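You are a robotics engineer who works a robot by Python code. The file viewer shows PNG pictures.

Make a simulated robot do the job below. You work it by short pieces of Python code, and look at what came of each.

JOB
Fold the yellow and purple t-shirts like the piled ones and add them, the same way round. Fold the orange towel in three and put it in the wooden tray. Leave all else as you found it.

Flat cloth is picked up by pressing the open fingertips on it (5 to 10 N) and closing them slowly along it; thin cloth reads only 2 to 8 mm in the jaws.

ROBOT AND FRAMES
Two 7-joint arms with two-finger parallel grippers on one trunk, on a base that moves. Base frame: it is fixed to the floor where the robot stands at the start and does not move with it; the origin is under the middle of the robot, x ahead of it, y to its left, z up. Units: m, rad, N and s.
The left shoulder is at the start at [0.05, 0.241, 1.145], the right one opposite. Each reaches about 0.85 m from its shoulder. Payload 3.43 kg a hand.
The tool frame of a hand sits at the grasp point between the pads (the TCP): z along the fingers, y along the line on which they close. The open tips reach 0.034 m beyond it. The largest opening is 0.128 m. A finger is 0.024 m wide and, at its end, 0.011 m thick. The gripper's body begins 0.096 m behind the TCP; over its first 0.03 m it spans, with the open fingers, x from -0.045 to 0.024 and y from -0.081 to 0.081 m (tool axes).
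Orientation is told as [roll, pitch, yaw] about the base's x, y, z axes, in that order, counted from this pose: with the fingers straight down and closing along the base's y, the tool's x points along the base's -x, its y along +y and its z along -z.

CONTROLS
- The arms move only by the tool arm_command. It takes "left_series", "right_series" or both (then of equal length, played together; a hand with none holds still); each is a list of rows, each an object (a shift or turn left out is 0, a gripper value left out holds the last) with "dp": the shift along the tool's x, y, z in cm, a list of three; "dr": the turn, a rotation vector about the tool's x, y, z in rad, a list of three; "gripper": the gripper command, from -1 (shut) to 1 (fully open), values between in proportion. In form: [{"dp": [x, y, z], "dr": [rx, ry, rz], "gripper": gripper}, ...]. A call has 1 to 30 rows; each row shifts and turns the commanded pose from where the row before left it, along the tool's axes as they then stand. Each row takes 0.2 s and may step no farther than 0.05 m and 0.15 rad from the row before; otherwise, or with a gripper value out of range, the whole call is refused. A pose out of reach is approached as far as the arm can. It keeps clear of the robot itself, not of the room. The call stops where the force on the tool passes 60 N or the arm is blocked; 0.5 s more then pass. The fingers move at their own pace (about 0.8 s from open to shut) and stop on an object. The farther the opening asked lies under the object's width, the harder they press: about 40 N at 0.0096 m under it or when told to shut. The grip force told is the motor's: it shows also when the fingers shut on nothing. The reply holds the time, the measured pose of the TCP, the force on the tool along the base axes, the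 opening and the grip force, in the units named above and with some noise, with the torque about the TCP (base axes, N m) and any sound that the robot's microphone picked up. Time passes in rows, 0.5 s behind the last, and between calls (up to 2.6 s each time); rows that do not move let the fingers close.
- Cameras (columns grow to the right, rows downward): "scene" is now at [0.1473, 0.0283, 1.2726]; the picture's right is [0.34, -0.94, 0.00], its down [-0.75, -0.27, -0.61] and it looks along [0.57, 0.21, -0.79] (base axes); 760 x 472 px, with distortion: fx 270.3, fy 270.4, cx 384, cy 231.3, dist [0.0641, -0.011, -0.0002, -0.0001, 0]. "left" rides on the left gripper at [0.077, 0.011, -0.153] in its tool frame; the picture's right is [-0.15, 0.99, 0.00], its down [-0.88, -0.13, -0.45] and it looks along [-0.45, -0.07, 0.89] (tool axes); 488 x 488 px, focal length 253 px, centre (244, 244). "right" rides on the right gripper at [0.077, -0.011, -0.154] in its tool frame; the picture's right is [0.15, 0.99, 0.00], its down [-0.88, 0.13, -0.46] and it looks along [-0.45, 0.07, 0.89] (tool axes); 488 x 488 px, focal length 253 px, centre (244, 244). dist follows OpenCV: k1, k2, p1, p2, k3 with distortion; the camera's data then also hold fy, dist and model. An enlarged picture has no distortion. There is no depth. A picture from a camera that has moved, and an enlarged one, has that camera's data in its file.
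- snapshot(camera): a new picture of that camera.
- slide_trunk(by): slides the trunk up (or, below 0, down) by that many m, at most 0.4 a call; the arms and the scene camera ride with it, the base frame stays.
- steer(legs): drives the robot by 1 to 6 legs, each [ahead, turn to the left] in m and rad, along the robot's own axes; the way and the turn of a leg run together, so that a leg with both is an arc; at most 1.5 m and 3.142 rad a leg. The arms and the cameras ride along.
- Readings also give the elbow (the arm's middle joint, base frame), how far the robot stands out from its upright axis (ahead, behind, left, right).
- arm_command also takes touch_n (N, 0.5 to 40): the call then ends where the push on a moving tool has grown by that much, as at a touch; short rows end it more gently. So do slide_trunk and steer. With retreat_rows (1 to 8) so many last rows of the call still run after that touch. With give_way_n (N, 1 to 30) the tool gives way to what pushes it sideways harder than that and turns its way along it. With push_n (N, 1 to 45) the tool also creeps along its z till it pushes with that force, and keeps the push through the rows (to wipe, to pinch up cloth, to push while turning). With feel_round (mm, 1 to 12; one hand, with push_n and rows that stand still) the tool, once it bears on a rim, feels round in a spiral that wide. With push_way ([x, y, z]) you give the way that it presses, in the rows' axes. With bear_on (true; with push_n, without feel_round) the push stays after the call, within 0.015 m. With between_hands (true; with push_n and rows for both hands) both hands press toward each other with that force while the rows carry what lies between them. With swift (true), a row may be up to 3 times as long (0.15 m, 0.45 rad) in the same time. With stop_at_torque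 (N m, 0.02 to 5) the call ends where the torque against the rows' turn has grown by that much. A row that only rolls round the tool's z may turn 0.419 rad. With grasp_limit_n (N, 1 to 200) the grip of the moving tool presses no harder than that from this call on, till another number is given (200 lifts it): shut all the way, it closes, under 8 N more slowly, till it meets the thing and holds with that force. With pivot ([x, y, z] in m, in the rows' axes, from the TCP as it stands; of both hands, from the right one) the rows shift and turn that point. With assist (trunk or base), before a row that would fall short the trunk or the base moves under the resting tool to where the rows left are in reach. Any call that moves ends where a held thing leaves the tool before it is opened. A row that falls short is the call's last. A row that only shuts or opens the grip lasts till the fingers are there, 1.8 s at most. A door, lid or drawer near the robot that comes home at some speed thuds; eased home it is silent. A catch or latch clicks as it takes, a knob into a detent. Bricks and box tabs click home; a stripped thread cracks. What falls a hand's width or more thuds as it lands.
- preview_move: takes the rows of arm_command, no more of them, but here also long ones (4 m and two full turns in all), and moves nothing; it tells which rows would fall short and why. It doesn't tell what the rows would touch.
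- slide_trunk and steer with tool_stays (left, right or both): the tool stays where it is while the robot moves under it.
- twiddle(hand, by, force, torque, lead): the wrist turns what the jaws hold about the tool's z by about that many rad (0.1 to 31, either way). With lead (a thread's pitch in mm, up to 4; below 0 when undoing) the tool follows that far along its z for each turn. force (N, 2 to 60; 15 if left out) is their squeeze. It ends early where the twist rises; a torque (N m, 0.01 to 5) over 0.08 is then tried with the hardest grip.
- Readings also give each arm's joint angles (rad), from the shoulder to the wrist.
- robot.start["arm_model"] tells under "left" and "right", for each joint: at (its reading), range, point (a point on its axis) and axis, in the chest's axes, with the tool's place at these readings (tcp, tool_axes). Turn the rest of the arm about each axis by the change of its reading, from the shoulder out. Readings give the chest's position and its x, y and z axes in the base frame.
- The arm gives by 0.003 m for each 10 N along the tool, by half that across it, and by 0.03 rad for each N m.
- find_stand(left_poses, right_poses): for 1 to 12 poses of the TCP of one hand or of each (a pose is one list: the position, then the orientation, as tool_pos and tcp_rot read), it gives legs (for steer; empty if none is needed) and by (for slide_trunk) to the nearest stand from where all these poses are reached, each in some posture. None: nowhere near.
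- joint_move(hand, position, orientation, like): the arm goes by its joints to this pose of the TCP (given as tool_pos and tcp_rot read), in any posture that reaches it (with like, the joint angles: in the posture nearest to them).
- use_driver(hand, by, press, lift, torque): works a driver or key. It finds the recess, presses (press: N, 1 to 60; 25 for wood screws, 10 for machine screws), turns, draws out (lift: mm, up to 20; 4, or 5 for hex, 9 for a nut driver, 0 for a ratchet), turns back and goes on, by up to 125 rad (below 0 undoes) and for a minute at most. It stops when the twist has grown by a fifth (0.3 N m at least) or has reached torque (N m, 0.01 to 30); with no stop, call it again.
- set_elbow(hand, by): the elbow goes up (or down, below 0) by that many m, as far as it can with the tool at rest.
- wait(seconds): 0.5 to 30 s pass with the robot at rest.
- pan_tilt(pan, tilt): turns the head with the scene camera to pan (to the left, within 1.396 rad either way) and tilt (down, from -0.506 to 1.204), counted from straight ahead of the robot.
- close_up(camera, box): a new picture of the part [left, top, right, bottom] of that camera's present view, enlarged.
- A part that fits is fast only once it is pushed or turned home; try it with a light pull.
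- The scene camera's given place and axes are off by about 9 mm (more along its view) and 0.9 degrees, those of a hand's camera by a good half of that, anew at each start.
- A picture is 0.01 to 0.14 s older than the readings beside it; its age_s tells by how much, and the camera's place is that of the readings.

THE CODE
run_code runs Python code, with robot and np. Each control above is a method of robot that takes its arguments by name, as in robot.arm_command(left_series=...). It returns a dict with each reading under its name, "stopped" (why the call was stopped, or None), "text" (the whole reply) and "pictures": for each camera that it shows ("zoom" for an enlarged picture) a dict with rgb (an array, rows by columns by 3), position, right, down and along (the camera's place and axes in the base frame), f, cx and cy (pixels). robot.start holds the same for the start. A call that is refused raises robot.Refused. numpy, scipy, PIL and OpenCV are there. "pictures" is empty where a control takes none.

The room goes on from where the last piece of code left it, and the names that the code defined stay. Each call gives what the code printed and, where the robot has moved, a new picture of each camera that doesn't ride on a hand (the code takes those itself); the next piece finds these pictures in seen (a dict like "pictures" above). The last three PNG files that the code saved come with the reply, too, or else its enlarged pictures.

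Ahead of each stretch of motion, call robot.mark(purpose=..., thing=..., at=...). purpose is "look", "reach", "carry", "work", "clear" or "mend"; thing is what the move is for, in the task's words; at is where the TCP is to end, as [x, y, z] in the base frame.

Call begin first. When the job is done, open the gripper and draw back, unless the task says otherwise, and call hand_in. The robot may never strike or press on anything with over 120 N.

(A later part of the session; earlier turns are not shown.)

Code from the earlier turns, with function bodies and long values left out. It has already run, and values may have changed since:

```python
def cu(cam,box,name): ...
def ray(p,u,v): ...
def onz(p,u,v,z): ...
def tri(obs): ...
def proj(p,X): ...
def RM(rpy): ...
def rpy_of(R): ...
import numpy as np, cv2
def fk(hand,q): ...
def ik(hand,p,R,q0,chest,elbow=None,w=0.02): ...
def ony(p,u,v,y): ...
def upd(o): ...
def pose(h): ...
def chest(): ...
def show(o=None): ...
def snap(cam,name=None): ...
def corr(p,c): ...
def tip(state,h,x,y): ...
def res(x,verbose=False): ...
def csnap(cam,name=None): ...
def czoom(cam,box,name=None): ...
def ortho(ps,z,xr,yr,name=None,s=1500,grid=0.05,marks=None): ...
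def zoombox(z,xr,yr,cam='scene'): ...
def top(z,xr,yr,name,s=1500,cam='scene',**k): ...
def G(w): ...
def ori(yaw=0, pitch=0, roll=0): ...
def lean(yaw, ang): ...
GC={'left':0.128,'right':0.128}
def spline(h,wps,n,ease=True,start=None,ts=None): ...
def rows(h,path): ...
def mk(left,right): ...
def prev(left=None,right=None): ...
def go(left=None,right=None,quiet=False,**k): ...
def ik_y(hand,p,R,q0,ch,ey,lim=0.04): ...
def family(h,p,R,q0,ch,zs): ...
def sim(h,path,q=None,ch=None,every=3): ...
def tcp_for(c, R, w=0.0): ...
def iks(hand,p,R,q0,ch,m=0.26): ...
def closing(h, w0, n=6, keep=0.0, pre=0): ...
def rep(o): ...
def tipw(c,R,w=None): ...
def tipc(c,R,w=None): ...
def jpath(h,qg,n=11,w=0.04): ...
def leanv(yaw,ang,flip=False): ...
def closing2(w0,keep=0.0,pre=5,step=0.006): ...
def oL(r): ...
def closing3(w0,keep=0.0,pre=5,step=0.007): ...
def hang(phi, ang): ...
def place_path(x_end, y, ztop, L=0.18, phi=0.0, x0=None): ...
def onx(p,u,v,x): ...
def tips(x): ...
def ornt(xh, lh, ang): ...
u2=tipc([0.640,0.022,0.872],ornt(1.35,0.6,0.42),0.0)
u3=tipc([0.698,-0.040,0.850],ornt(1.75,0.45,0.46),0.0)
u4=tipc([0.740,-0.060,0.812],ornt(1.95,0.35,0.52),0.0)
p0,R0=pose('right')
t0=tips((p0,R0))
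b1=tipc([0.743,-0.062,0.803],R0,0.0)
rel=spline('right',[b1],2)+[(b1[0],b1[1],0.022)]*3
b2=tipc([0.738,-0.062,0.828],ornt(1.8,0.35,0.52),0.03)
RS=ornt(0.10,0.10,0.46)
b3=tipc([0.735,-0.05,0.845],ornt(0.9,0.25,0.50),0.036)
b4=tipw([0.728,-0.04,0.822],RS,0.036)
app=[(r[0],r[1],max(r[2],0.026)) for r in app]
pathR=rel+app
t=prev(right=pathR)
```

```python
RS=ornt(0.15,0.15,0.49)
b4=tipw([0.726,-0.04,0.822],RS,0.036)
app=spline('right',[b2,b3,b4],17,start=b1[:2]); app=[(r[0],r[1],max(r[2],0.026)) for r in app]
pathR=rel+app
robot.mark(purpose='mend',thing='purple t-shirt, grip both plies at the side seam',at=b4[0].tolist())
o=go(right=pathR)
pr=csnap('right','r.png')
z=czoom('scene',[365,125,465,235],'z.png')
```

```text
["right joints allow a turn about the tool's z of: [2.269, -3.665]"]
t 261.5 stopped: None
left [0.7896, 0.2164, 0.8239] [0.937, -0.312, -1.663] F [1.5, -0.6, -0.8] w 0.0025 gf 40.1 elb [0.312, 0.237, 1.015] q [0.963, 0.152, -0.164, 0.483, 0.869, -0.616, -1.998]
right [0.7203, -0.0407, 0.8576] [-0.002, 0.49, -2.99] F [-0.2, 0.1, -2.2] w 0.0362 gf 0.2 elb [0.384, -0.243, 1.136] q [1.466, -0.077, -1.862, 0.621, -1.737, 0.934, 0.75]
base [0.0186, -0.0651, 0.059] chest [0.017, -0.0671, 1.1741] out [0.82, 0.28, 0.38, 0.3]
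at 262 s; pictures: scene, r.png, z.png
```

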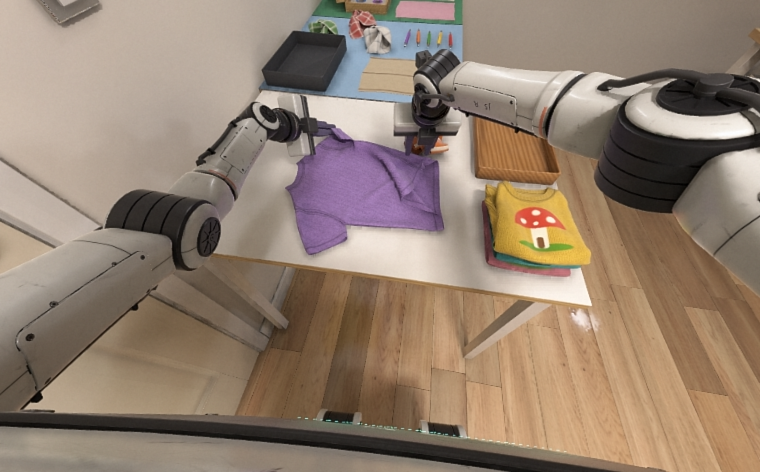

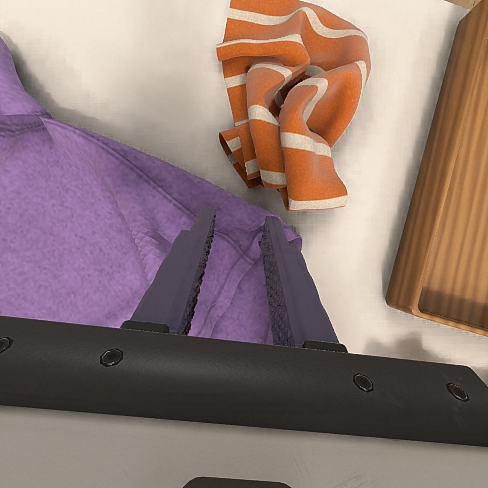

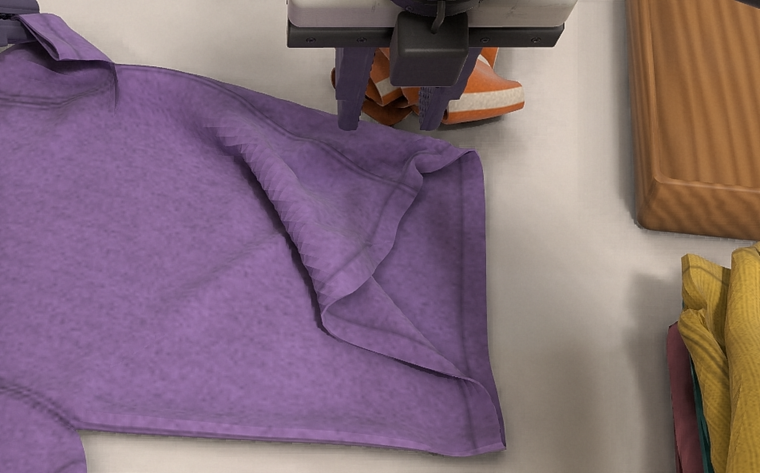

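```python
z2=czoom('right',[180,180,320,320],'z2.png')
for nm,(u,v) in {'seam at hem stitch':(398,184),'hem corner':(417,194),'seam':(345,160),'fold corner':(478,152)}.items():
    print(nm,onz(z,u,v,0.790),onz(z,u,v,0.798))
```

```text
seam at hem stitch [ 0.711 -0.051  0.79 ] [ 0.702 -0.051  0.798]
hem corner [ 0.704 -0.063  0.79 ] [ 0.696 -0.063  0.798]
seam [ 0.727 -0.017  0.79 ] [ 0.718 -0.017  0.798]
fold corner [ 0.747 -0.098  0.79 ] [ 0.737 -0.097  0.798]
at 262 s; pictures: z2.png
```

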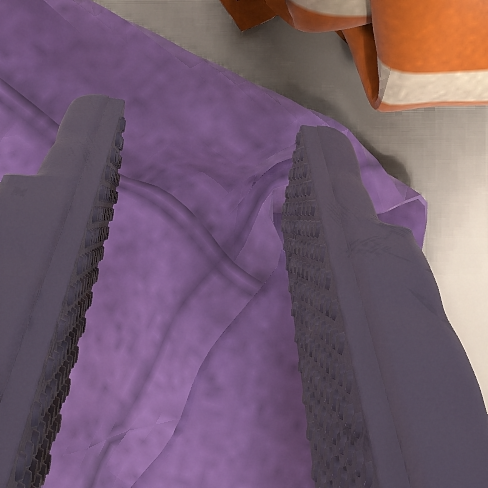

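```python
print(tri([(z,398,184),(z2,222,260)])); print(tri([(z,417,194),(z2,262,287)]))
print(onz(z2,222,260,0.79),onz(z2,262,287,0.79),onz(z2,130,182,0.79),onz(z2,20,110,0.79))
p0,R0=pose('right')
for sx in (-1,1):
  for sy in (-1,1):
    c=p0+R0@np.array([0.012*sx,0.018*sy,0.034]); print(c,proj(z2,c))
```

```text
(array([ 0.717, -0.051,  0.784]), [np.float64(0.0004422328918149679), np.float64(0.0004422328918149501)])
(array([ 0.713, -0.063,  0.782]), [np.float64(0.00024477387638707955), np.float64(0.00024477387638710893)])
[ 0.717 -0.05   0.79 ] [ 0.713 -0.062  0.79 ] [ 0.73  -0.021  0.79 ] [0.74  0.011 0.79 ]
[ 0.723 -0.022  0.822] [[119.008 203.995]]
[ 0.728 -0.058  0.822] [[278.9   225.428]]
[ 0.744 -0.019  0.833] [[129.997 101.864]]
[ 0.749 -0.054  0.833] [[298.909 125.863]]
at 262 s; pictures: none, as the robot has not moved
```

```python
RS=ornt(0.08,0.08,0.49)
c=tipw([0.722,-0.029,0.794],RS,0.036)
pathR=spline('right',[c],4)
t=prev(right=spline('right',[tipw([0.722,-0.029,0.781],RS,0.036)],4))
if 'every row' in t:
    robot.mark(purpose='mend',thing='purple t-shirt, grip both plies at the side seam',at=(c[0]-[0,0,0.01]).tolist())
    o=go(right=pathR,quiet=True)
    R=pose('right')[1]
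    o=robot.arm_command(right_series=closing2(0.036,0.0,pre=6),push_n=7.5,push_way=(R.T@[0,0,-1]).tolist()); GC['right']=0.0
    upd(o); show()
    pr=csnap('right','r.png')
    z=czoom('scene',[365,125,465,235],'z.png')
```

```text
right_series 4 max step 1.27 0.022
every row is in reach
left [0.7889, 0.2164, 0.825] [0.939, -0.312, -1.663] F [1.1, -1.2, -0.6] w 0.0025 gf 40.0 elb [0.312, 0.237, 1.015] q [0.963, 0.152, -0.164, 0.483, 0.869, -0.616, -1.998]
right [0.7183, -0.0285, 0.8187] [0.005, 0.492, -3.061] F [-0.1, -0.8, 8.4] w 0.003 gf 40.4 elb [0.363, -0.192, 1.104] q [1.353, -0.25, -1.866, 0.312, -1.737, 0.899, 0.709]
base [0.0186, -0.0651, 0.059] chest [0.016, -0.0672, 1.1742] out [0.82, 0.28, 0.38, 0.3]
at 281 s; pictures: scene, r.png, z.png
```

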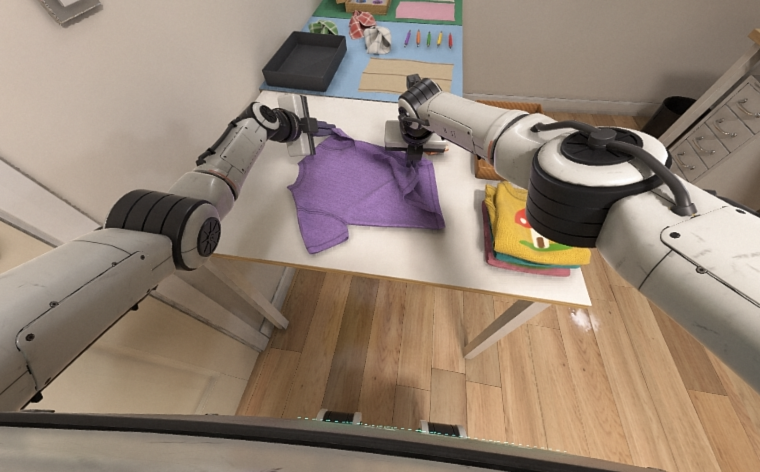

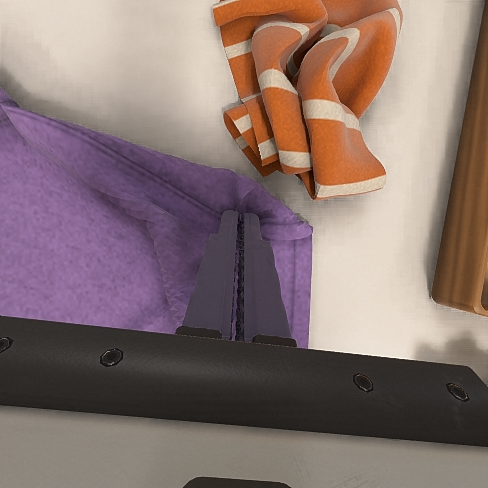

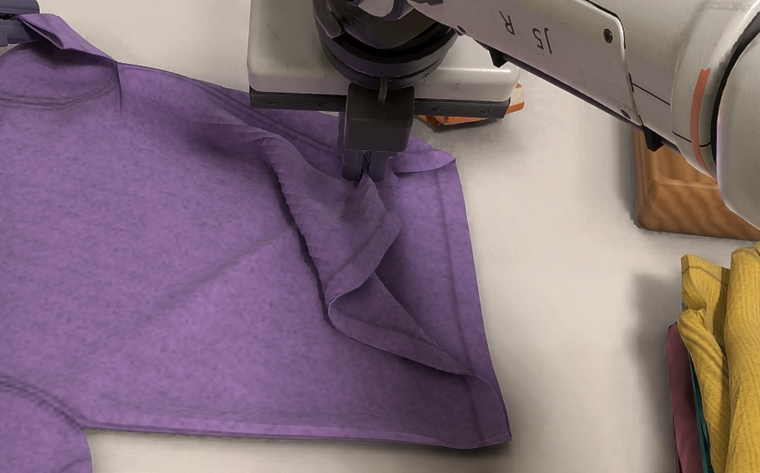

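```python
r1=tipc([0.740,-0.030,0.822],ornt(0.08,0.15,0.52),0.0)
r2=tipc([0.778,-0.038,0.846],ornt(0.08,0.25,0.64),0.0)
r3=tipc([0.812,-0.044,0.848],ornt(0.08,0.3,0.78),0.0)
pathR=spline('right',[r1,r2,r3],12)
l1=tipc([0.820,0.198,0.862],ori(-1.5,-0.92,-0.2),0.0)
pathL=spline('left',[l1],12)
t=prev(left=pathL,right=pathR)
sim('right',pathR,every=4); sim('left',pathL,every=6)
if 'every row' in t:
    robot.mark(purpose='work',thing='purple t-shirt, lift the far side and draw out the pleat',at=r3[0].tolist())
    o=go(left=pathL,right=pathR)
    pr=csnap('right','r.png')
    z=czoom('scene',[270,100,470,270],'z.png')
```

```text
left_series 12 max step 0.61 0.01
right_series 12 max step 1.44 0.039
every row is in reach
right 0 [ 0.719 -0.029  0.826] [ 1.38 -0.21 -1.87  0.4  -1.75  0.9   0.76] 0.0 0.0 elb [ 0.368 -0.205  1.111]
right 4 [ 0.731 -0.035  0.861] [ 1.46 -0.07 -1.87  0.62 -1.78  0.86  0.86] 0.0 0.0 elb [ 0.383 -0.244  1.135]
right 8 [ 0.772 -0.047  0.873] [ 1.43 -0.05 -1.85  0.54 -1.79  0.69  0.8 ] 0.0 0.0 elb [ 0.383 -0.25   1.126]
right 11 [ 0.789 -0.051  0.872] [ 1.4  -0.06 -1.85  0.49 -1.81  0.58  0.78] 0.0 0.0 elb [ 0.381 -0.249  1.118]
max elbow y -0.205
left 0 [0.789 0.216 0.828] [ 0.96  0.15 -0.17  0.51  0.85 -0.62 -1.96] 0.0 0.0 elb [0.31  0.237 1.014]
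left 6 [0.791 0.209 0.859] [ 0.93  0.16 -0.23  0.69  0.66 -0.7  -1.72] 0.0 0.0 elb [0.305 0.238 1.007]
left 11 [0.793 0.204 0.882] [ 0.94  0.16 -0.25  0.77  0.55 -0.76 -1.6 ] 0.0 0.0 elb [0.306 0.237 1.008]
max elbow y 0.238
["left joints allow a turn about the tool's z of: [1.571, -5.585]", "right joints allow a turn about the tool's z of: [2.269, -3.84]"]
t 284.3 stopped: None
left [0.7939, 0.2041, 0.8813] [0.916, -0.23, -1.613] F [1.6, 1.2, -1.1] w 0.0025 gf 40.3 elb [0.308, 0.238, 1.009] q [0.942, 0.162, -0.26, 0.763, 0.562, -0.766, -1.6]
right [0.788, -0.0519, 0.8665] [-0.213, 0.752, 3.135] F [1.0, 0.4, -0.3] w 0.003 gf 39.8 elb [0.382, -0.251, 1.115] q [1.396, -0.051, -1.848, 0.497, -1.826, 0.578, 0.799]
base [0.0186, -0.0651, 0.059] chest [0.017, -0.0672, 1.1741] out [0.83, 0.28, 0.36, 0.29]
at 285 s; pictures: scene, r.png, z.png
```

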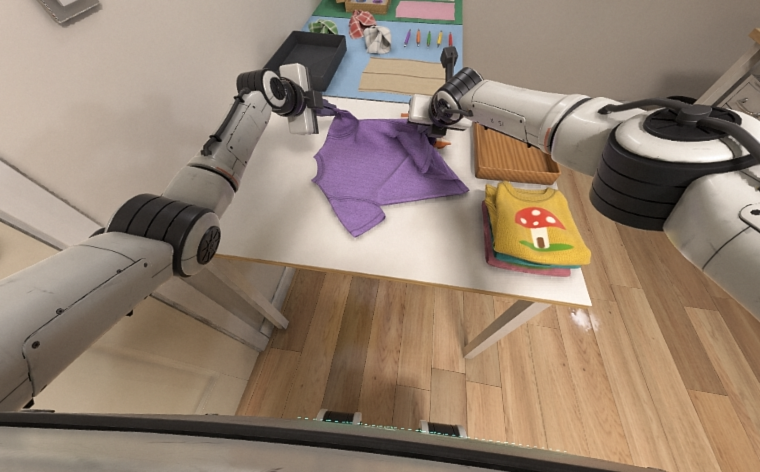

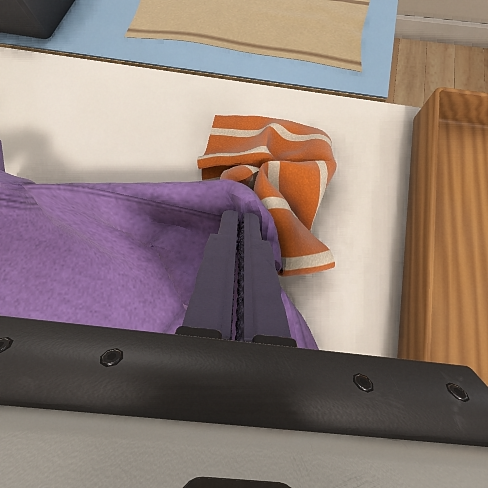

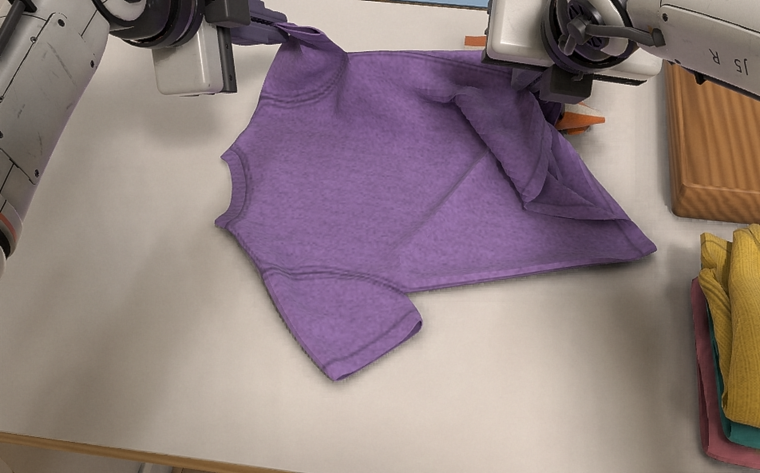

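```python
top(0.786,(0.38,0.92),(-0.24,0.32),'t.png',s=1800,grid=0.05)
z=czoom('scene',[375,105,485,215],'z.png')
pl=csnap('left','l.png')
```

```text
at 285 s; pictures: t.png, z.png, l.png
```

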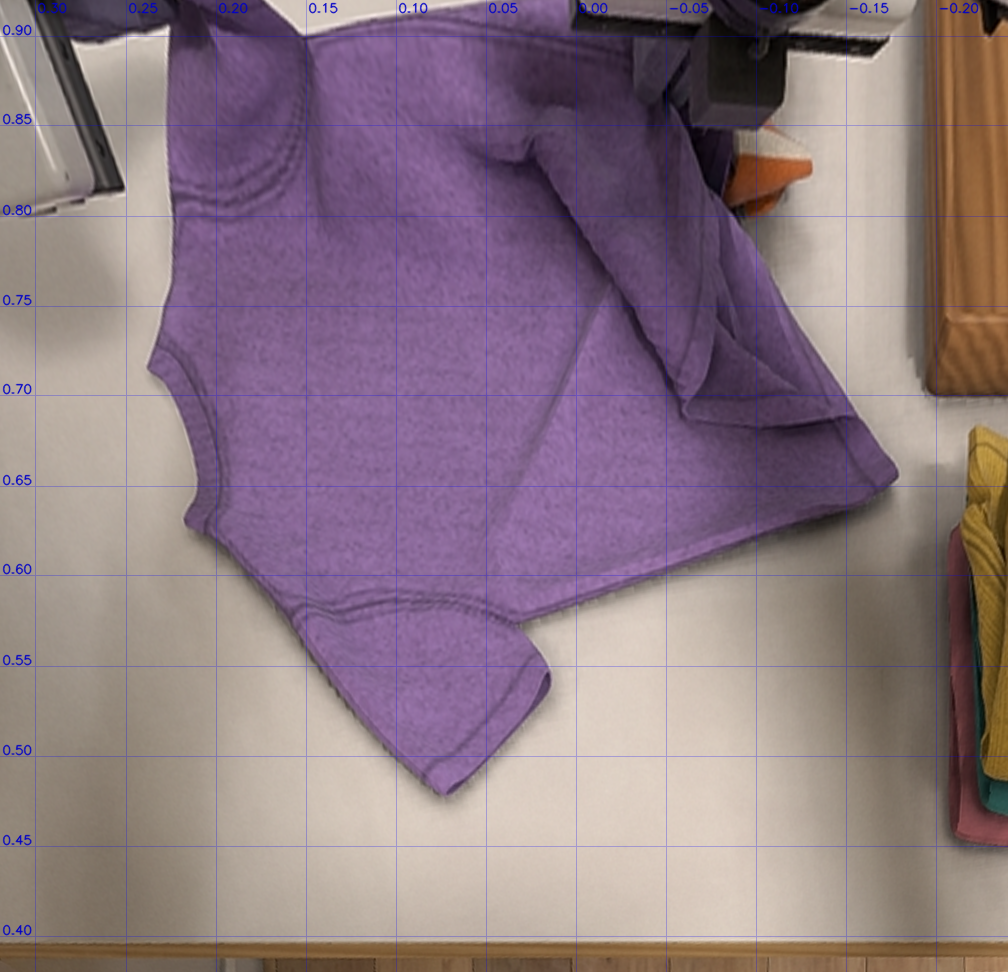

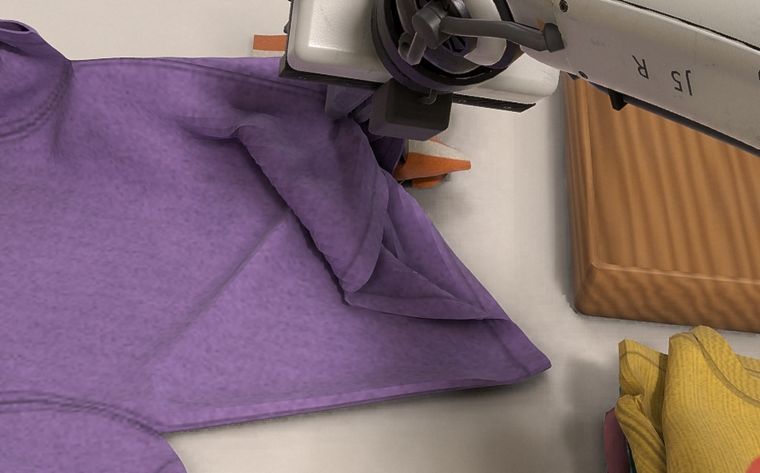

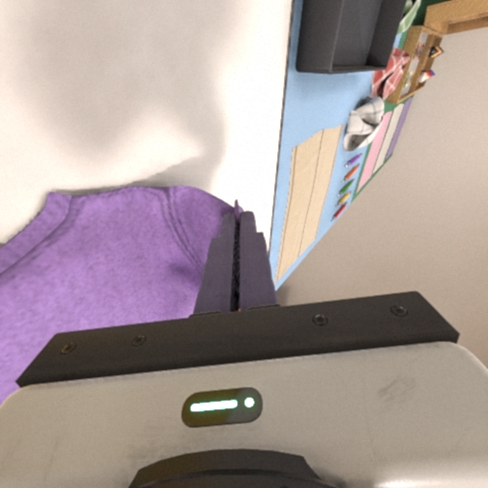

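```python
RLc=ornt(0.77,0.77,0.30); RRh=ornt(0.33,0.33,0.40)
# left: lower, open, back off, go over near cuff
l1=tipc([0.822,0.195,0.822],ori(-1.5,-0.92,-0.2),0.0)
pl_=spline('left',[l1],3)+[(l1[0],l1[1],0.028)]*3
l2=tipc([0.785,0.200,0.845],ori(-1.55,-0.85,-0.18),0.032)
l3=tipc([0.66,0.16,0.895],ornt(1.25,0.2,0.58),0.036)
l4=tipc([0.53,0.09,0.875],ornt(0.85,0.65,0.34),0.036)
l5=tipw([0.495,0.066,0.825],RLc,0.036)
a=spline('left',[l2,l3,l4,l5],18,start=l1[:2]); a=[(r[0],r[1],max(r[2],0.03)) for r in a]
pathL=pl_+a
r1=tipc([0.785,-0.048,0.842],ornt(0.1,0.3,0.70),0.0)
pr_=spline('right',[r1],3)+[(r1[0],r1[1],0.03)]*3
r2=tipc([0.765,-0.055,0.875],ornt(0.12,0.3,0.66),0.034)
r3=tipc([0.68,-0.125,0.885],ornt(0.28,0.33,0.48),0.036)
r4=tipw([0.640,-0.140,0.835],RRh,0.036)
a=spline('right',[r2,r3,r4],18,start=r1[:2]); a=[(r[0],r[1],max(r[2],0.03)) for r in a]
pathR=pr_+a
t=prev(left=pathL,right=pathR)
sim('right',pathR,every=6); sim('left',pathL,every=4)
```

```text
left_series 24 max step 2.78 0.101
right_series 24 max step 1.63 0.032
every row is in reach
right 0 [ 0.781 -0.053  0.867] [ 1.41 -0.02 -1.86  0.56 -1.83  0.61  0.83] 0.0 0.0 elb [ 0.384 -0.259  1.12 ]
right 6 [ 0.761 -0.055  0.875] [ 1.47  0.04 -1.87  0.72 -1.84  0.69  0.88] 0.0 0.0 elb [ 0.389 -0.279  1.136]
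right 12 [ 0.722 -0.079  0.909] [ 1.59  0.2  -1.88  1.04 -1.81  0.83  0.91] 0.0 0.0 elb [ 0.392 -0.33   1.174]
right 18 [ 0.661 -0.132  0.914] [ 1.68  0.42 -1.9   1.36 -1.75  0.95  0.83] 0.0 0.0 elb [ 0.378 -0.395  1.198]
right 23 [ 0.638 -0.141  0.871] [ 1.62  0.43 -1.94  1.38 -1.75  0.94  0.8 ] 0.0 0.0 elb [ 0.378 -0.398  1.183]
max elbow y -0.259
left 0 [0.794 0.203 0.87 ] [ 0.94  0.15 -0.26  0.73  0.57 -0.73 -1.62] 0.0 0.0 elb [0.308 0.235 1.008]
left 4 [0.795 0.201 0.842] [ 0.94  0.13 -0.26  0.62  0.61 -0.64 -1.69] 0.0 0.0 elb [0.31  0.229 1.009]
left 8 [0.753 0.205 0.871] [ 0.82  0.22 -0.29  1.02  0.49 -0.94 -1.53] 0.0 0.0 elb [0.282 0.253 0.98 ]
left 12 [0.683 0.179 0.914] [ 0.81  0.27 -0.44  1.4   0.34 -1.42 -1.46] 0.0 0.0 elb [0.277 0.264 0.979]
left 16 [0.596 0.131 0.921] [ 0.83  0.25 -0.62  1.62  0.33 -1.83 -1.51] 0.0 0.0 elb [0.283 0.257 0.983]
left 20 [0.52  0.082 0.906] [ 0.98  0.3  -0.97  1.7   0.65 -2.01 -1.4 ] 0.0 0.0 elb [0.304 0.267 1.017]
left 23 [0.496 0.067 0.861] [ 0.99  0.32 -1.13  1.7   0.73 -1.92 -1.35] 0.0 0.0 elb [0.302 0.273 1.017]
max elbow y 0.273
at 285 s; pictures: scene
```

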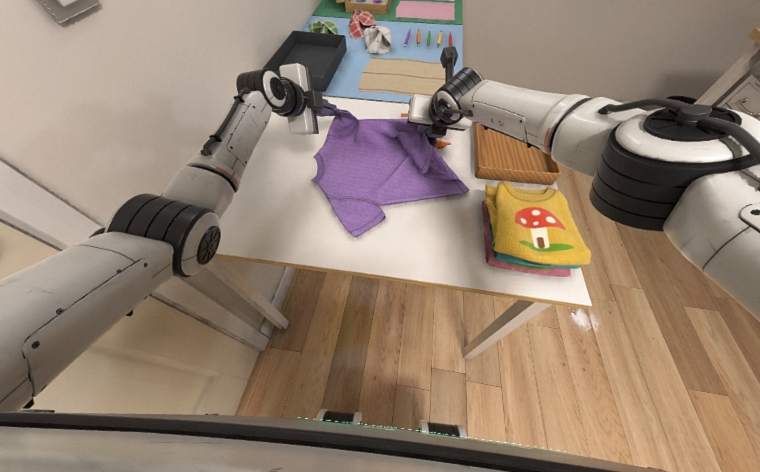

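```python
robot.mark(purpose='mend',thing='purple t-shirt, take it by near cuff and near hem corner',at=r4[0].tolist())
o=go(left=pathL,right=pathR)
pr=csnap('right','r.png'); pl=csnap('left','l.png')
z=czoom('scene',[300,100,500,270],'z.png')
```

```text
["left joints allow a turn about the tool's z of: [1.92, -4.363]", "right joints allow a turn about the tool's z of: [2.269, -3.84]"]
t 290.8 stopped: None
left [0.4961, 0.0674, 0.8602] [0.002, 0.298, -2.372] F [0.8, -0.4, 1.0] w 0.0355 gf 0.0 elb [0.306, 0.279, 1.027] q [1.03, 0.34, -1.182, 1.696, 0.782, -1.885, -1.318]
right [0.6374, -0.1407, 0.871] [-0.003, 0.403, -2.819] F [-0.5, -0.2, -1.3] w 0.034 gf 0.1 elb [0.378, -0.399, 1.183] q [1.627, 0.429, -1.941, 1.389, -1.756, 0.939, 0.812]
base [0.0186, -0.0651, 0.059] chest [0.017, -0.0671, 1.174] out [0.64, 0.28, 0.39, 0.42]
at 291 s; pictures: scene, r.png, l.png, z.png
```

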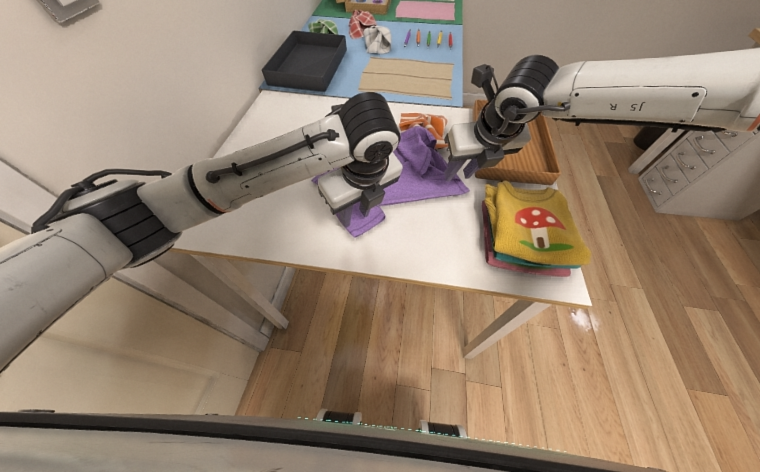

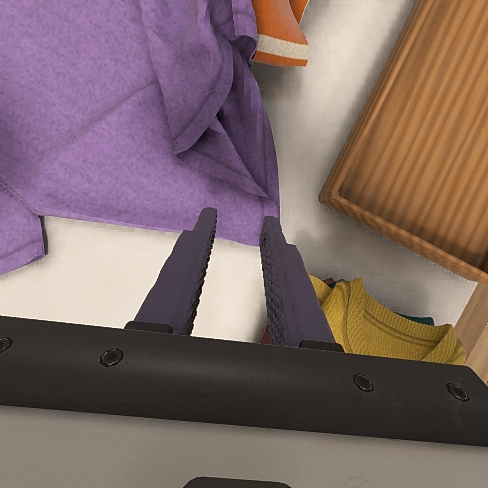

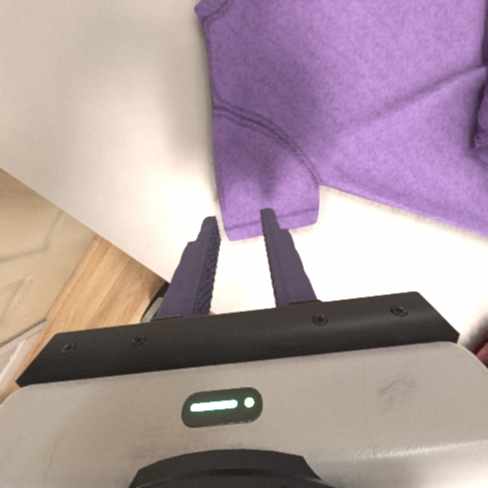

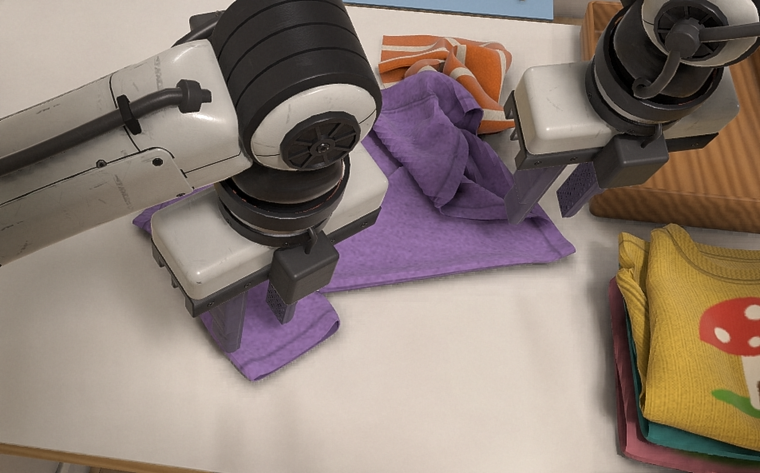

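```python
print('cuff top',onz(pl,228,240,0.784),'cuff bottom',onz(pl,318,222,0.784),'top edge',onz(pl,218,180,0.784),'shoulder',onz(pl,213,107,0.784),'armpit',onz(pl,320,184,0.784))
print('scene cuff',onz(z,251,380,0.784),onz(z,340,322,0.784))
print('hem corner scene',onz(z,576,251,0.784),onz(z,556,261,0.784),onz(z,500,266,0.784),onz(z,540,208,0.784))
print('right cam edge',onz(pr,260,246,0.784),onz(pr,218,238,0.784),onz(pr,150,229,0.784),onz(pr,45,214,0.784),'hem',onz(pr,280,215,0.784),onz(pr,277,160,0.784))
z2=czoom('right',[170,140,330,300],'z2.png')
```

```text
cuff top [0.48  0.076 0.784] cuff bottom [0.548 0.014 0.784] top edge [0.523 0.119 0.784] shoulder [0.575 0.16  0.784] armpit [0.578 0.035 0.784]
scene cuff [0.479 0.074 0.784] [0.546 0.014 0.784]
hem corner scene [ 0.655 -0.181  0.784] [ 0.641 -0.164  0.784] [ 0.628 -0.115  0.784] [ 0.705 -0.15   0.784]
right cam edge [ 0.643 -0.165  0.784] [ 0.632 -0.124  0.784] [ 0.611 -0.062  0.784] [0.581 0.03  0.784] hem [ 0.679 -0.169  0.784] [ 0.725 -0.142  0.784]
at 291 s; pictures: z2.png
```

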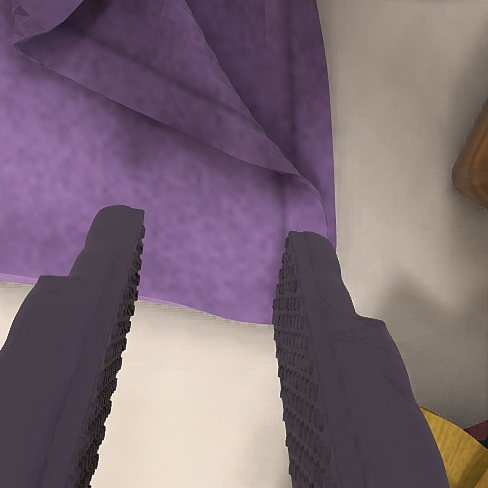

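```python
RLc=ornt(0.80,0.80,0.38); RRh=ornt(0.30,0.30,0.38)
cl=tipw([0.508,0.061,0.791],RLc,0.036); cr=tipw([0.645,-0.148,0.791],RRh,0.036)
pathL=spline('left',[cl],5); pathR=spline('right',[cr],5)
t=prev(left=pathL,right=pathR)
if 'every row' in t:
    robot.mark(purpose='reach',thing='purple t-shirt, near cuff and near hem corner',at=(cr[0]-[0,0,0.008]).tolist())
    o=go(left=pathL,right=pathR,quiet=True)
    R=pose('right')[1]
    try:
        o=robot.arm_command(left_series=closing2(0.036,0.0,pre=6),right_series=closing2(0.036,0.0,pre=6),push_n=7.5,push_way=(R.T@[0,0,-1]).tolist()); GC['right']=0.0; GC['left']=0.0
        upd(o); show(); print(o['text'][:300])
    except robot.Refused as e:
        print('refused',e)
    pr=csnap('right','r.png'); pl=csnap('left','l.png')
    z=czoom('scene',[300,100,500,270],'z.png')
```

```text
left_series 5 max step 0.89 0.022
right_series 5 max step 1.12 0.008
every row is in reach
left [0.5073, 0.0595, 0.8181] [0.003, 0.386, -2.346] F [0.6, -0.8, 7.2] w 0.0035 gf 28.7 elb [0.309, 0.264, 1.023] q [1.033, 0.293, -1.328, 1.595, 0.695, -1.78, -1.243]
right [0.6453, -0.148, 0.8188] [-0.002, 0.384, -2.84] F [-1.8, 0.2, 7.4] w 0.003 gf 39.9 elb [0.381, -0.385, 1.152] q [1.522, 0.386, -1.957, 1.264, -1.777, 0.876, 0.782]
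base [0.0186, -0.0651, 0.059] chest [0.0157, -0.0672, 1.1739] out [0.65, 0.28, 0.38, 0.41]
time_s: 296.1
left_tool_pos: [0.5073, 0.0595, 0.8181]
left_tcp_rot: [0.003, 0.386, -2.346]
left_ft_force: [0.6, -0.8, 7.2]
left_mean force: [0.46, -0.3, 6.13]
left_wrist_torque: [0.22, 0.29, 0.18]
left_grip_width: 0.0035
left_gripper_force: 28.7
left_joint angles: [1.033, 0.293, -1.328, 1.595, 0.695
at 296 s; pictures: scene, r.png, l.png, z.png
```

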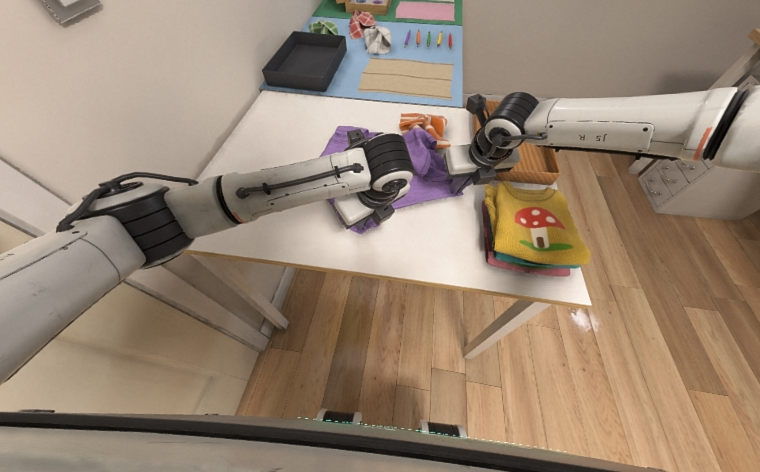

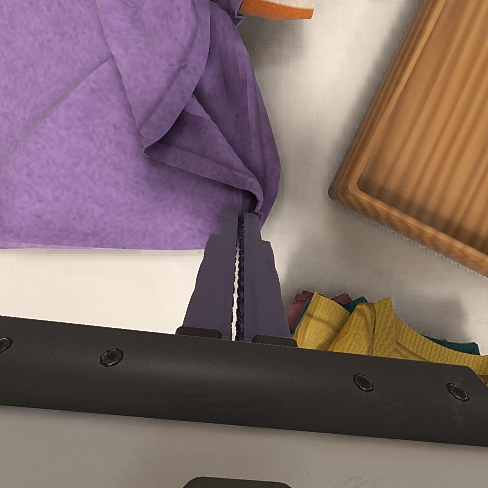

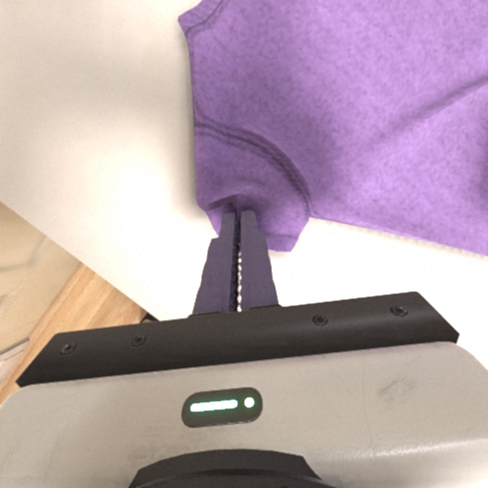

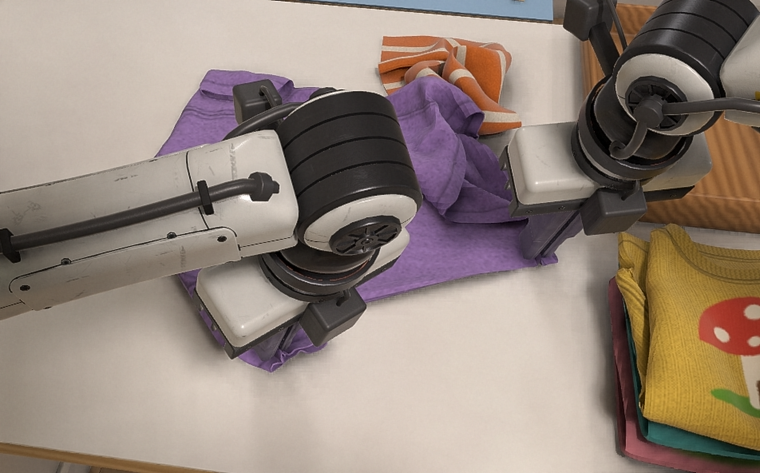

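```python
wl=[tipc([0.520,0.068,0.83],ornt(0.78,0.7,0.42),0.0),tipc([0.555,0.10,0.98],ornt(0.55,0.35,0.72),0.0),tipc([0.60,0.13,1.13],ornt(0.3,0.1,0.98),0.0),tipc([0.625,0.14,1.245],ornt(0.2,0.0,1.15),0.0)]
wr=[tipc([0.652,-0.140,0.825],ornt(0.3,0.3,0.42),0.0),tipc([0.645,-0.118,0.945],ornt(0.22,0.3,0.62),0.0),tipc([0.635,-0.098,1.075],ornt(0.15,0.25,0.85),0.0),tipc([0.63,-0.088,1.185],ornt(0.1,0.2,1.0),0.0)]
pathL=spline('left',wl,22); pathR=spline('right',wr,22)
print([round(float(np.linalg.norm(tips(a)-tips(b))),3) for a,b in zip(pathL,pathR)])
t=prev(left=pathL,right=pathR)
sim('right',pathR,every=7); sim('left',pathL,every=3)
```

```text
[0.253, 0.25, 0.247, 0.243, 0.241, 0.239, 0.238, 0.237, 0.237, 0.235, 0.234, 0.234, 0.233, 0.234, 0.234, 0.234, 0.234, 0.235, 0.235, 0.235, 0.236, 0.236]
left_series 22 max step 2.61 0.066
right_series 22 max step 2.22 0.042
every row is in reach
right 0 [ 0.643 -0.147  0.829] [ 1.54  0.4  -1.96  1.3  -1.79  0.89  0.81] 0.0 0.0 elb [ 0.379 -0.389  1.159]
right 7 [ 0.629 -0.129  0.946] [ 1.75  0.51 -1.91  1.62 -1.93  0.97  1.11] 0.0 0.0 elb [ 0.365 -0.422  1.217]
right 14 [ 0.61  -0.105  1.095] [ 1.96  0.55 -1.79  1.85 -2.06  1.13  1.39] 0.0 0.0 elb [ 0.345 -0.433  1.276]
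right 21 [ 0.602 -0.094  1.203] [ 2.12  0.51 -1.71  1.84 -2.03  1.24  1.43] 0.0 0.0 elb [ 0.329 -0.423  1.318]
max elbow y -0.389
left 0 [0.508 0.059 0.83 ] [ 1.05  0.3  -1.33  1.62  0.71 -1.8  -1.23] 0.0 0.0 elb [0.31  0.266 1.029]
left 3 [0.511 0.06  0.879] [ 1.16  0.33 -1.35  1.73  0.75 -1.84 -1.21] 0.0 0.0 elb [0.321 0.277 1.058]
left 6 [0.521 0.074 0.943] [ 1.3   0.42 -1.38  1.88  0.77 -1.84 -1.25] 0.0 0.0 elb [0.325 0.302 1.1  ]
left 9 [0.536 0.095 1.015] [ 1.45  0.53 -1.39  2.01  0.78 -1.8  -1.35] 0.0 0.0 elb [0.318 0.332 1.144]
left 12 [0.556 0.114 1.088] [ 1.55  0.64 -1.33  2.06  0.79 -1.7  -1.53] 0.0 0.0 elb [0.3   0.361 1.175]
left 15 [0.574 0.128 1.157] [ 1.64  0.72 -1.26  2.05  0.81 -1.59 -1.71] 0.0 0.0 elb [0.283 0.381 1.196]
left 18 [0.586 0.136 1.217] [ 1.7   0.74 -1.2   2.    0.84 -1.52 -1.82] 0.0 0.0 elb [0.275 0.387 1.213]
left 21 [0.594 0.14  1.259] [ 1.75  0.75 -1.17  1.95  0.86 -1.47 -1.9 ] 0.0 0.0 elb [0.272 0.389 1.224]
max elbow y 0.389
at 296 s; pictures: scene
```

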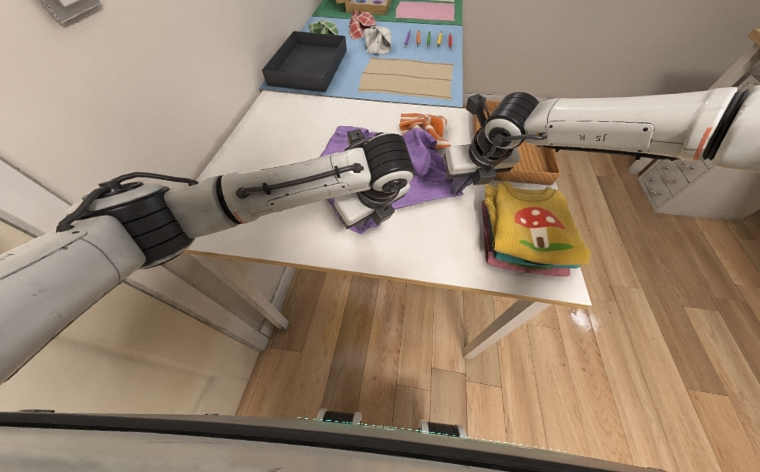

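```python
wl=[tipc([0.522,0.066,0.83],ornt(0.78,0.7,0.42),0.0),tipc([0.575,0.095,0.98],ornt(0.55,0.45,0.72),0.0),tipc([0.635,0.12,1.13],ornt(0.35,0.3,0.98),0.0),tipc([0.67,0.13,1.245],ornt(0.25,0.2,1.15),0.0)]
wr=[tipc([0.652,-0.140,0.825],ornt(0.3,0.3,0.42),0.0),tipc([0.66,-0.124,0.945],ornt(0.22,0.3,0.62),0.0),tipc([0.668,-0.106,1.075],ornt(0.15,0.25,0.85),0.0),tipc([0.675,-0.098,1.185],ornt(0.1,0.2,1.0),0.0)]
pathL=spline('left',wl,22); pathR=spline('right',wr,22)
print([round(float(np.linalg.norm(tips(a)-tips(b))),3) for a,b in zip(pathL,pathR)])
for lh,a_end in [(0.3,0.5),(0.8,0.55),(1.2,0.5)]:
    dl=[tipc([0.665,0.13,1.19],ornt(0.25,0.25,1.08),0.0),tipc([0.56,0.13,1.06],ornt(0.25,(0.25+lh)/2,0.8),0.0),tipc([0.46,0.13,0.93],ornt(0.25,lh,a_end),0.0)]
    lay=spline('left',dl,18,start=wl[-1][:2])
    print(lh); sim('left',pathL+lay,every=4)
```

```text
[0.252, 0.247, 0.244, 0.241, 0.239, 0.238, 0.237, 0.237, 0.236, 0.235, 0.234, 0.233, 0.232, 0.231, 0.231, 0.232, 0.232, 0.233, 0.234, 0.235, 0.235, 0.236]
0.3
left 0 [0.508 0.058 0.83 ] [ 1.05  0.3  -1.33  1.62  0.71 -1.8  -1.23] 0.0 0.0 elb [0.311 0.265 1.03 ]
left 4 [0.519 0.061 0.9  ] [ 1.21  0.33 -1.37  1.74  0.76 -1.85 -1.23] 0.0 0.0 elb [0.327 0.276 1.073]
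left 8 [0.55  0.082 0.991] [ 1.44  0.41 -1.42  1.85  0.79 -1.83 -1.35] 0.0 0.0 elb [0.333 0.301 1.138]
left 12 [0.586 0.101 1.088] [ 1.62  0.48 -1.42  1.86  0.78 -1.76 -1.54] 0.0 0.0 elb [0.325 0.32  1.192]
left 16 [0.617 0.116 1.178] [ 1.75  0.53 -1.38  1.8   0.76 -1.65 -1.74] 0.0 0.0 elb [0.314 0.332 1.227]
left 20 [0.637 0.123 1.247] [ 1.83  0.54 -1.34  1.73  0.76 -1.56 -1.87] 0.0 0.0 elb [0.307 0.335 1.249]
left 24 [0.637 0.123 1.214] [ 1.79  0.53 -1.38  1.74  0.75 -1.58 -1.86] 0.0 0.0 elb [0.31  0.334 1.24 ]
left 28 [0.596 0.123 1.142] [ 1.71  0.58 -1.39  1.89  0.83 -1.66 -1.77] 0.0 0.0 elb [0.306 0.348 1.216]
left 32 [0.523 0.124 1.066] [ 1.62  0.66 -1.4   2.1   0.94 -1.75 -1.63] 0.0 0.0 elb [0.295 0.367 1.189]
left 36 [0.47  0.125 0.996] [ 1.5   0.72 -1.43  2.22  1.   -1.74 -1.54] 0.0 0.0 elb [0.285 0.38  1.161]
left 39 [0.444 0.125 0.96 ] [ 1.44  0.74 -1.46  2.25  1.01 -1.72 -1.51] 0.0 0.0 elb [0.278 0.386 1.145]
max elbow y 0.386
0.8
left 0 [0.508 0.058 0.83 ] [ 1.05  0.3  -1.33  1.62  0.71 -1.8  -1.23] 0.0 0.0 elb [0.311 0.265 1.03 ]
left 4 [0.519 0.061 0.9  ] [ 1.21  0.33 -1.37  1.74  0.76 -1.85 -1.23] 0.0 0.0 elb [0.327 0.276 1.073]
left 8 [0.55  0.082 0.991] [ 1.44  0.41 -1.42  1.85  0.79 -1.83 -1.35] 0.0 0.0 elb [0.333 0.301 1.138]
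left 12 [0.586 0.101 1.088] [ 1.62  0.48 -1.42  1.86  0.78 -1.76 -1.54] 0.0 0.0 elb [0.325 0.32  1.192]
left 16 [0.617 0.116 1.178] [ 1.75  0.53 -1.38  1.8   0.76 -1.65 -1.74] 0.0 0.0 elb [0.314 0.332 1.227]
left 20 [0.637 0.123 1.247] [ 1.83  0.54 -1.34  1.73  0.76 -1.56 -1.87] 0.0 0.0 elb [0.307 0.335 1.249]
left 24 [0.637 0.123 1.215] [ 1.79  0.53 -1.38  1.74  0.75 -1.58 -1.86] 0.0 0.0 elb [0.31  0.334 1.24 ]
left 28 [0.597 0.12  1.142] [ 1.74  0.51 -1.42  1.82  0.83 -1.74 -1.79] 0.0 0.0 elb [0.317 0.328 1.225]
left 32 [0.525 0.118 1.066] [ 1.74  0.5  -1.55  1.97  1.02 -1.87 -1.61] 0.0 0.0 elb [0.32  0.325 1.221]
left 36 [0.473 0.117 0.995] [ 1.72  0.5  -1.68  2.05  1.16 -1.82 -1.46] 0.0 0.0 elb [0.321 0.325 1.213]
left 39 [0.448 0.117 0.959] [ 1.69  0.49 -1.75  2.08  1.2  -1.79 -1.4 ] 0.0 0.0 elb [0.322 0.323 1.206]
max elbow y 0.336
1.2
left 0 [0.508 0.058 0.83 ] [ 1.05  0.3  -1.33  1.62  0.71 -1.8  -1.23] 0.0 0.0 elb [0.311 0.265 1.03 ]
left 4 [0.519 0.061 0.9  ] [ 1.21  0.33 -1.37  1.74  0.76 -1.85 -1.23] 0.0 0.0 elb [0.327 0.276 1.073]
left 8 [0.55  0.082 0.991] [ 1.44  0.41 -1.42  1.85  0.79 -1.83 -1.35] 0.0 0.0 elb [0.333 0.301 1.138]
left 12 [0.586 0.101 1.088] [ 1.62  0.48 -1.42  1.86  0.78 -1.76 -1.54] 0.0 0.0 elb [0.325 0.32  1.192]
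left 16 [0.617 0.116 1.178] [ 1.75  0.53 -1.38  1.8   0.76 -1.65 -1.74] 0.0 0.0 elb [0.314 0.332 1.227]
left 20 [0.637 0.123 1.247] [ 1.83  0.54 -1.34  1.73  0.76 -1.56 -1.87] 0.0 0.0 elb [0.307 0.335 1.249]
left 24 [0.637 0.123 1.215] [ 1.8   0.53 -1.38  1.74  0.75 -1.58 -1.86] 0.0 0.0 elb [0.31  0.334 1.24 ]
left 28 [0.598 0.118 1.143] [ 1.77  0.45 -1.45  1.76  0.85 -1.79 -1.81] 0.0 0.0 elb [0.324 0.312 1.233]
left 32 [0.529 0.114 1.066] [ 1.81  0.38 -1.64  1.81  1.13 -1.92 -1.64] 0.0 0.0 elb [0.331 0.291 1.243]
left 36 [0.479 0.114 0.996] [ 1.8   0.38 -1.76  1.85  1.36 -1.83 -1.55] 0.0 0.0 elb [0.332 0.292 1.238]
left 39 [0.454 0.115 0.96 ] [ 1.77  0.38 -1.82  1.85  1.43 -1.78 -1.53] 0.0 0.0 elb [0.334 0.293 1.228]
max elbow y 0.336
at 296 s; pictures: none, as the robot has not moved
```

```python
t=prev(left=pathL,right=pathR)
if 'every row' in t:
    robot.mark(purpose='work',thing='purple t-shirt, hang it out to drop the pleat',at=wr[-1][0].tolist())
    o=go(left=pathL,right=pathR)
    pr=csnap('right','r.png'); pl=csnap('left','l.png')
```

```text
left_series 22 max step 2.65 0.064
right_series 22 max step 2.2 0.042
every row is in reach
["left joints allow a turn about the tool's z of: [1.222, -5.061]", "right joints allow a turn about the tool's z of: [2.269, -4.538]"]
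t 301.4 stopped: None
left [0.6403, 0.1247, 1.2543] [0.117, 1.147, -2.805] F [1.6, 0.8, -0.6] w 0.0035 gf 27.8 elb [0.312, 0.333, 1.238] q [1.784, 0.529, -1.271, 1.723, 0.707, -1.585, -1.916]
right [0.6473, -0.1013, 1.197] [-0.136, 0.99, -3.107] F [-1.0, 0.0, 0.1] w 0.0027 gf 40.0 elb [0.339, -0.418, 1.307] q [2.073, 0.49, -1.73, 1.696, -2.039, 1.154, 1.325]
base [0.0186, -0.0651, 0.059] chest [0.0171, -0.0671, 1.174] out [0.67, 0.28, 0.45, 0.43]
at 302 s; pictures: scene, r.png, l.png
```

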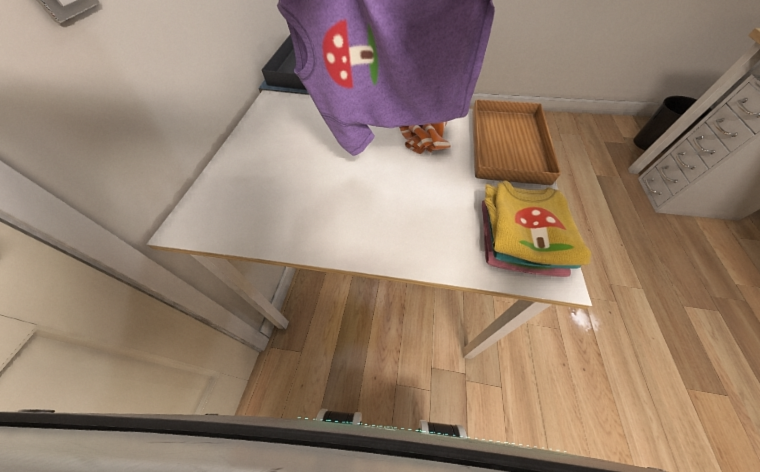

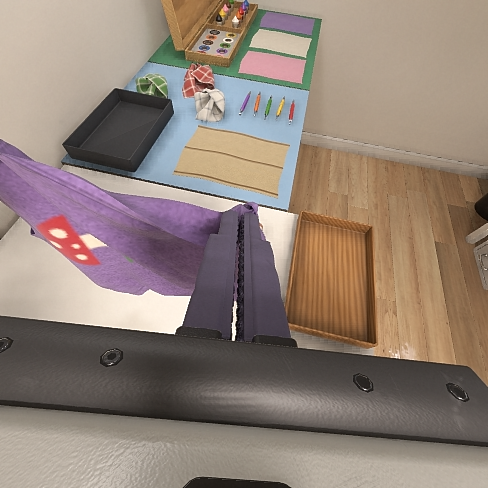

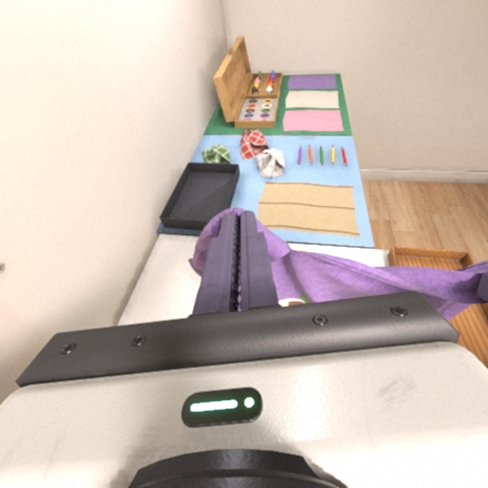

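```python
p=csnap('scene')
for nm,(u,v) in {'cuff top':(355,155),'cuff bot':(373,137),'armpit':(369,125),'hem far':(466,116),'collar far':(309,84),'collar near':(293,32),'hem up':(493,10)}.items():
    print(nm,onx(p,u,v,0.675))
dl=[tipc([0.735,0.132,1.243],ornt(0.25,0.2,1.18),0.0),tipc([0.765,0.132,1.215],ornt(0.25,0.2,1.18),0.0),tipc([0.715,0.132,1.165],ornt(0.25,0.25,1.08),0.0),tipc([0.60,0.132,1.06],ornt(0.25,0.5,0.82),0.0),tipc([0.49,0.132,0.96],ornt(0.25,0.8,0.58),0.0)]
dr_=[tipc([0.735,-0.097,1.183],ornt(0.1,0.2,1.05),0.0),tipc([0.765,-0.097,1.155],ornt(0.1,0.2,1.05),0.0),tipc([0.715,-0.097,1.105],ornt(0.1,0.2,0.95),0.0),tipc([0.60,-0.097,1.00],ornt(0.1,0.2,0.68),0.0),tipc([0.49,-0.097,0.90],ornt(0.1,0.2,0.38),0.0)]
pathL=spline('left',dl,30); pathR=spline('right',dr_,30)
print([round(float(np.linalg.norm(tips(a)-tips(b))),3) for a,b in zip(pathL,pathR)])
t=prev(left=pathL,right=pathR)
sim('right',pathR,every=10); sim('left',pathL,every=5)
```

```text
cuff top [0.675 0.108 0.843]
cuff bot [0.675 0.061 0.9  ]
armpit [0.675 0.069 0.929]
hem far [ 0.675 -0.126  0.967]
collar far [0.675 0.183 1.004]
collar near [0.675 0.189 1.086]
hem up [ 0.675 -0.121  1.129]
[0.235, 0.236, 0.236, 0.237, 0.237, 0.237, 0.238, 0.238, 0.238, 0.238, 0.238, 0.237, 0.237, 0.237, 0.237, 0.237, 0.237, 0.237, 0.237, 0.237, 0.237, 0.237, 0.237, 0.237, 0.237, 0.237, 0.237, 0.237, 0.237, 0.237]
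left_series 30 max step 2.09 0.045
right_series 30 max step 2.09 0.037
every row is in reach
right 0 [ 0.657 -0.102  1.198] [ 2.06  0.48 -1.73  1.67 -2.05  1.14  1.31] 0.0 0.0 elb [ 0.341 -0.415  1.306]
right 10 [ 0.701 -0.103  1.135] [ 1.94  0.44 -1.79  1.53 -2.12  1.02  1.29] 0.0 0.0 elb [ 0.36  -0.402  1.273]
right 20 [ 0.563 -0.101  1.012] [ 1.88  0.49 -1.83  1.9  -1.98  1.21  1.49] 0.0 0.0 elb [ 0.36  -0.417  1.254]
right 29 [ 0.478 -0.1    0.932] [ 1.78  0.46 -1.87  2.   -1.88  1.25  1.58] 0.0 0.0 elb [ 0.371 -0.407  1.228]
max elbow y -0.389
left 0 [0.65  0.125 1.255] [ 1.78  0.52 -1.28  1.69  0.7  -1.56 -1.93] 0.0 0.0 elb [0.314 0.33  1.238]
left 5 [0.709 0.126 1.255] [ 1.77  0.43 -1.3   1.44  0.65 -1.39 -2.01] 0.0 0.0 elb [0.327 0.307 1.235]
left 10 [0.702 0.125 1.194] [ 1.69  0.45 -1.35  1.5   0.63 -1.43 -1.95] 0.0 0.0 elb [0.33  0.31  1.214]
left 15 [0.631 0.122 1.131] [ 1.66  0.48 -1.38  1.72  0.73 -1.69 -1.87] 0.0 0.0 elb [0.327 0.319 1.202]
left 20 [0.563 0.12  1.069] [ 1.65  0.48 -1.46  1.85  0.9  -1.86 -1.74] 0.0 0.0 elb [0.327 0.319 1.198]
left 25 [0.507 0.119 1.017] [ 1.7   0.48 -1.61  1.94  1.1  -1.85 -1.58] 0.0 0.0 elb [0.325 0.32  1.209]
left 29 [0.477 0.119 0.988] [ 1.73  0.48 -1.7   1.98  1.22 -1.81 -1.49] 0.0 0.0 elb [0.325 0.318 1.217]
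max elbow y 0.33
at 302 s; pictures: scene
```

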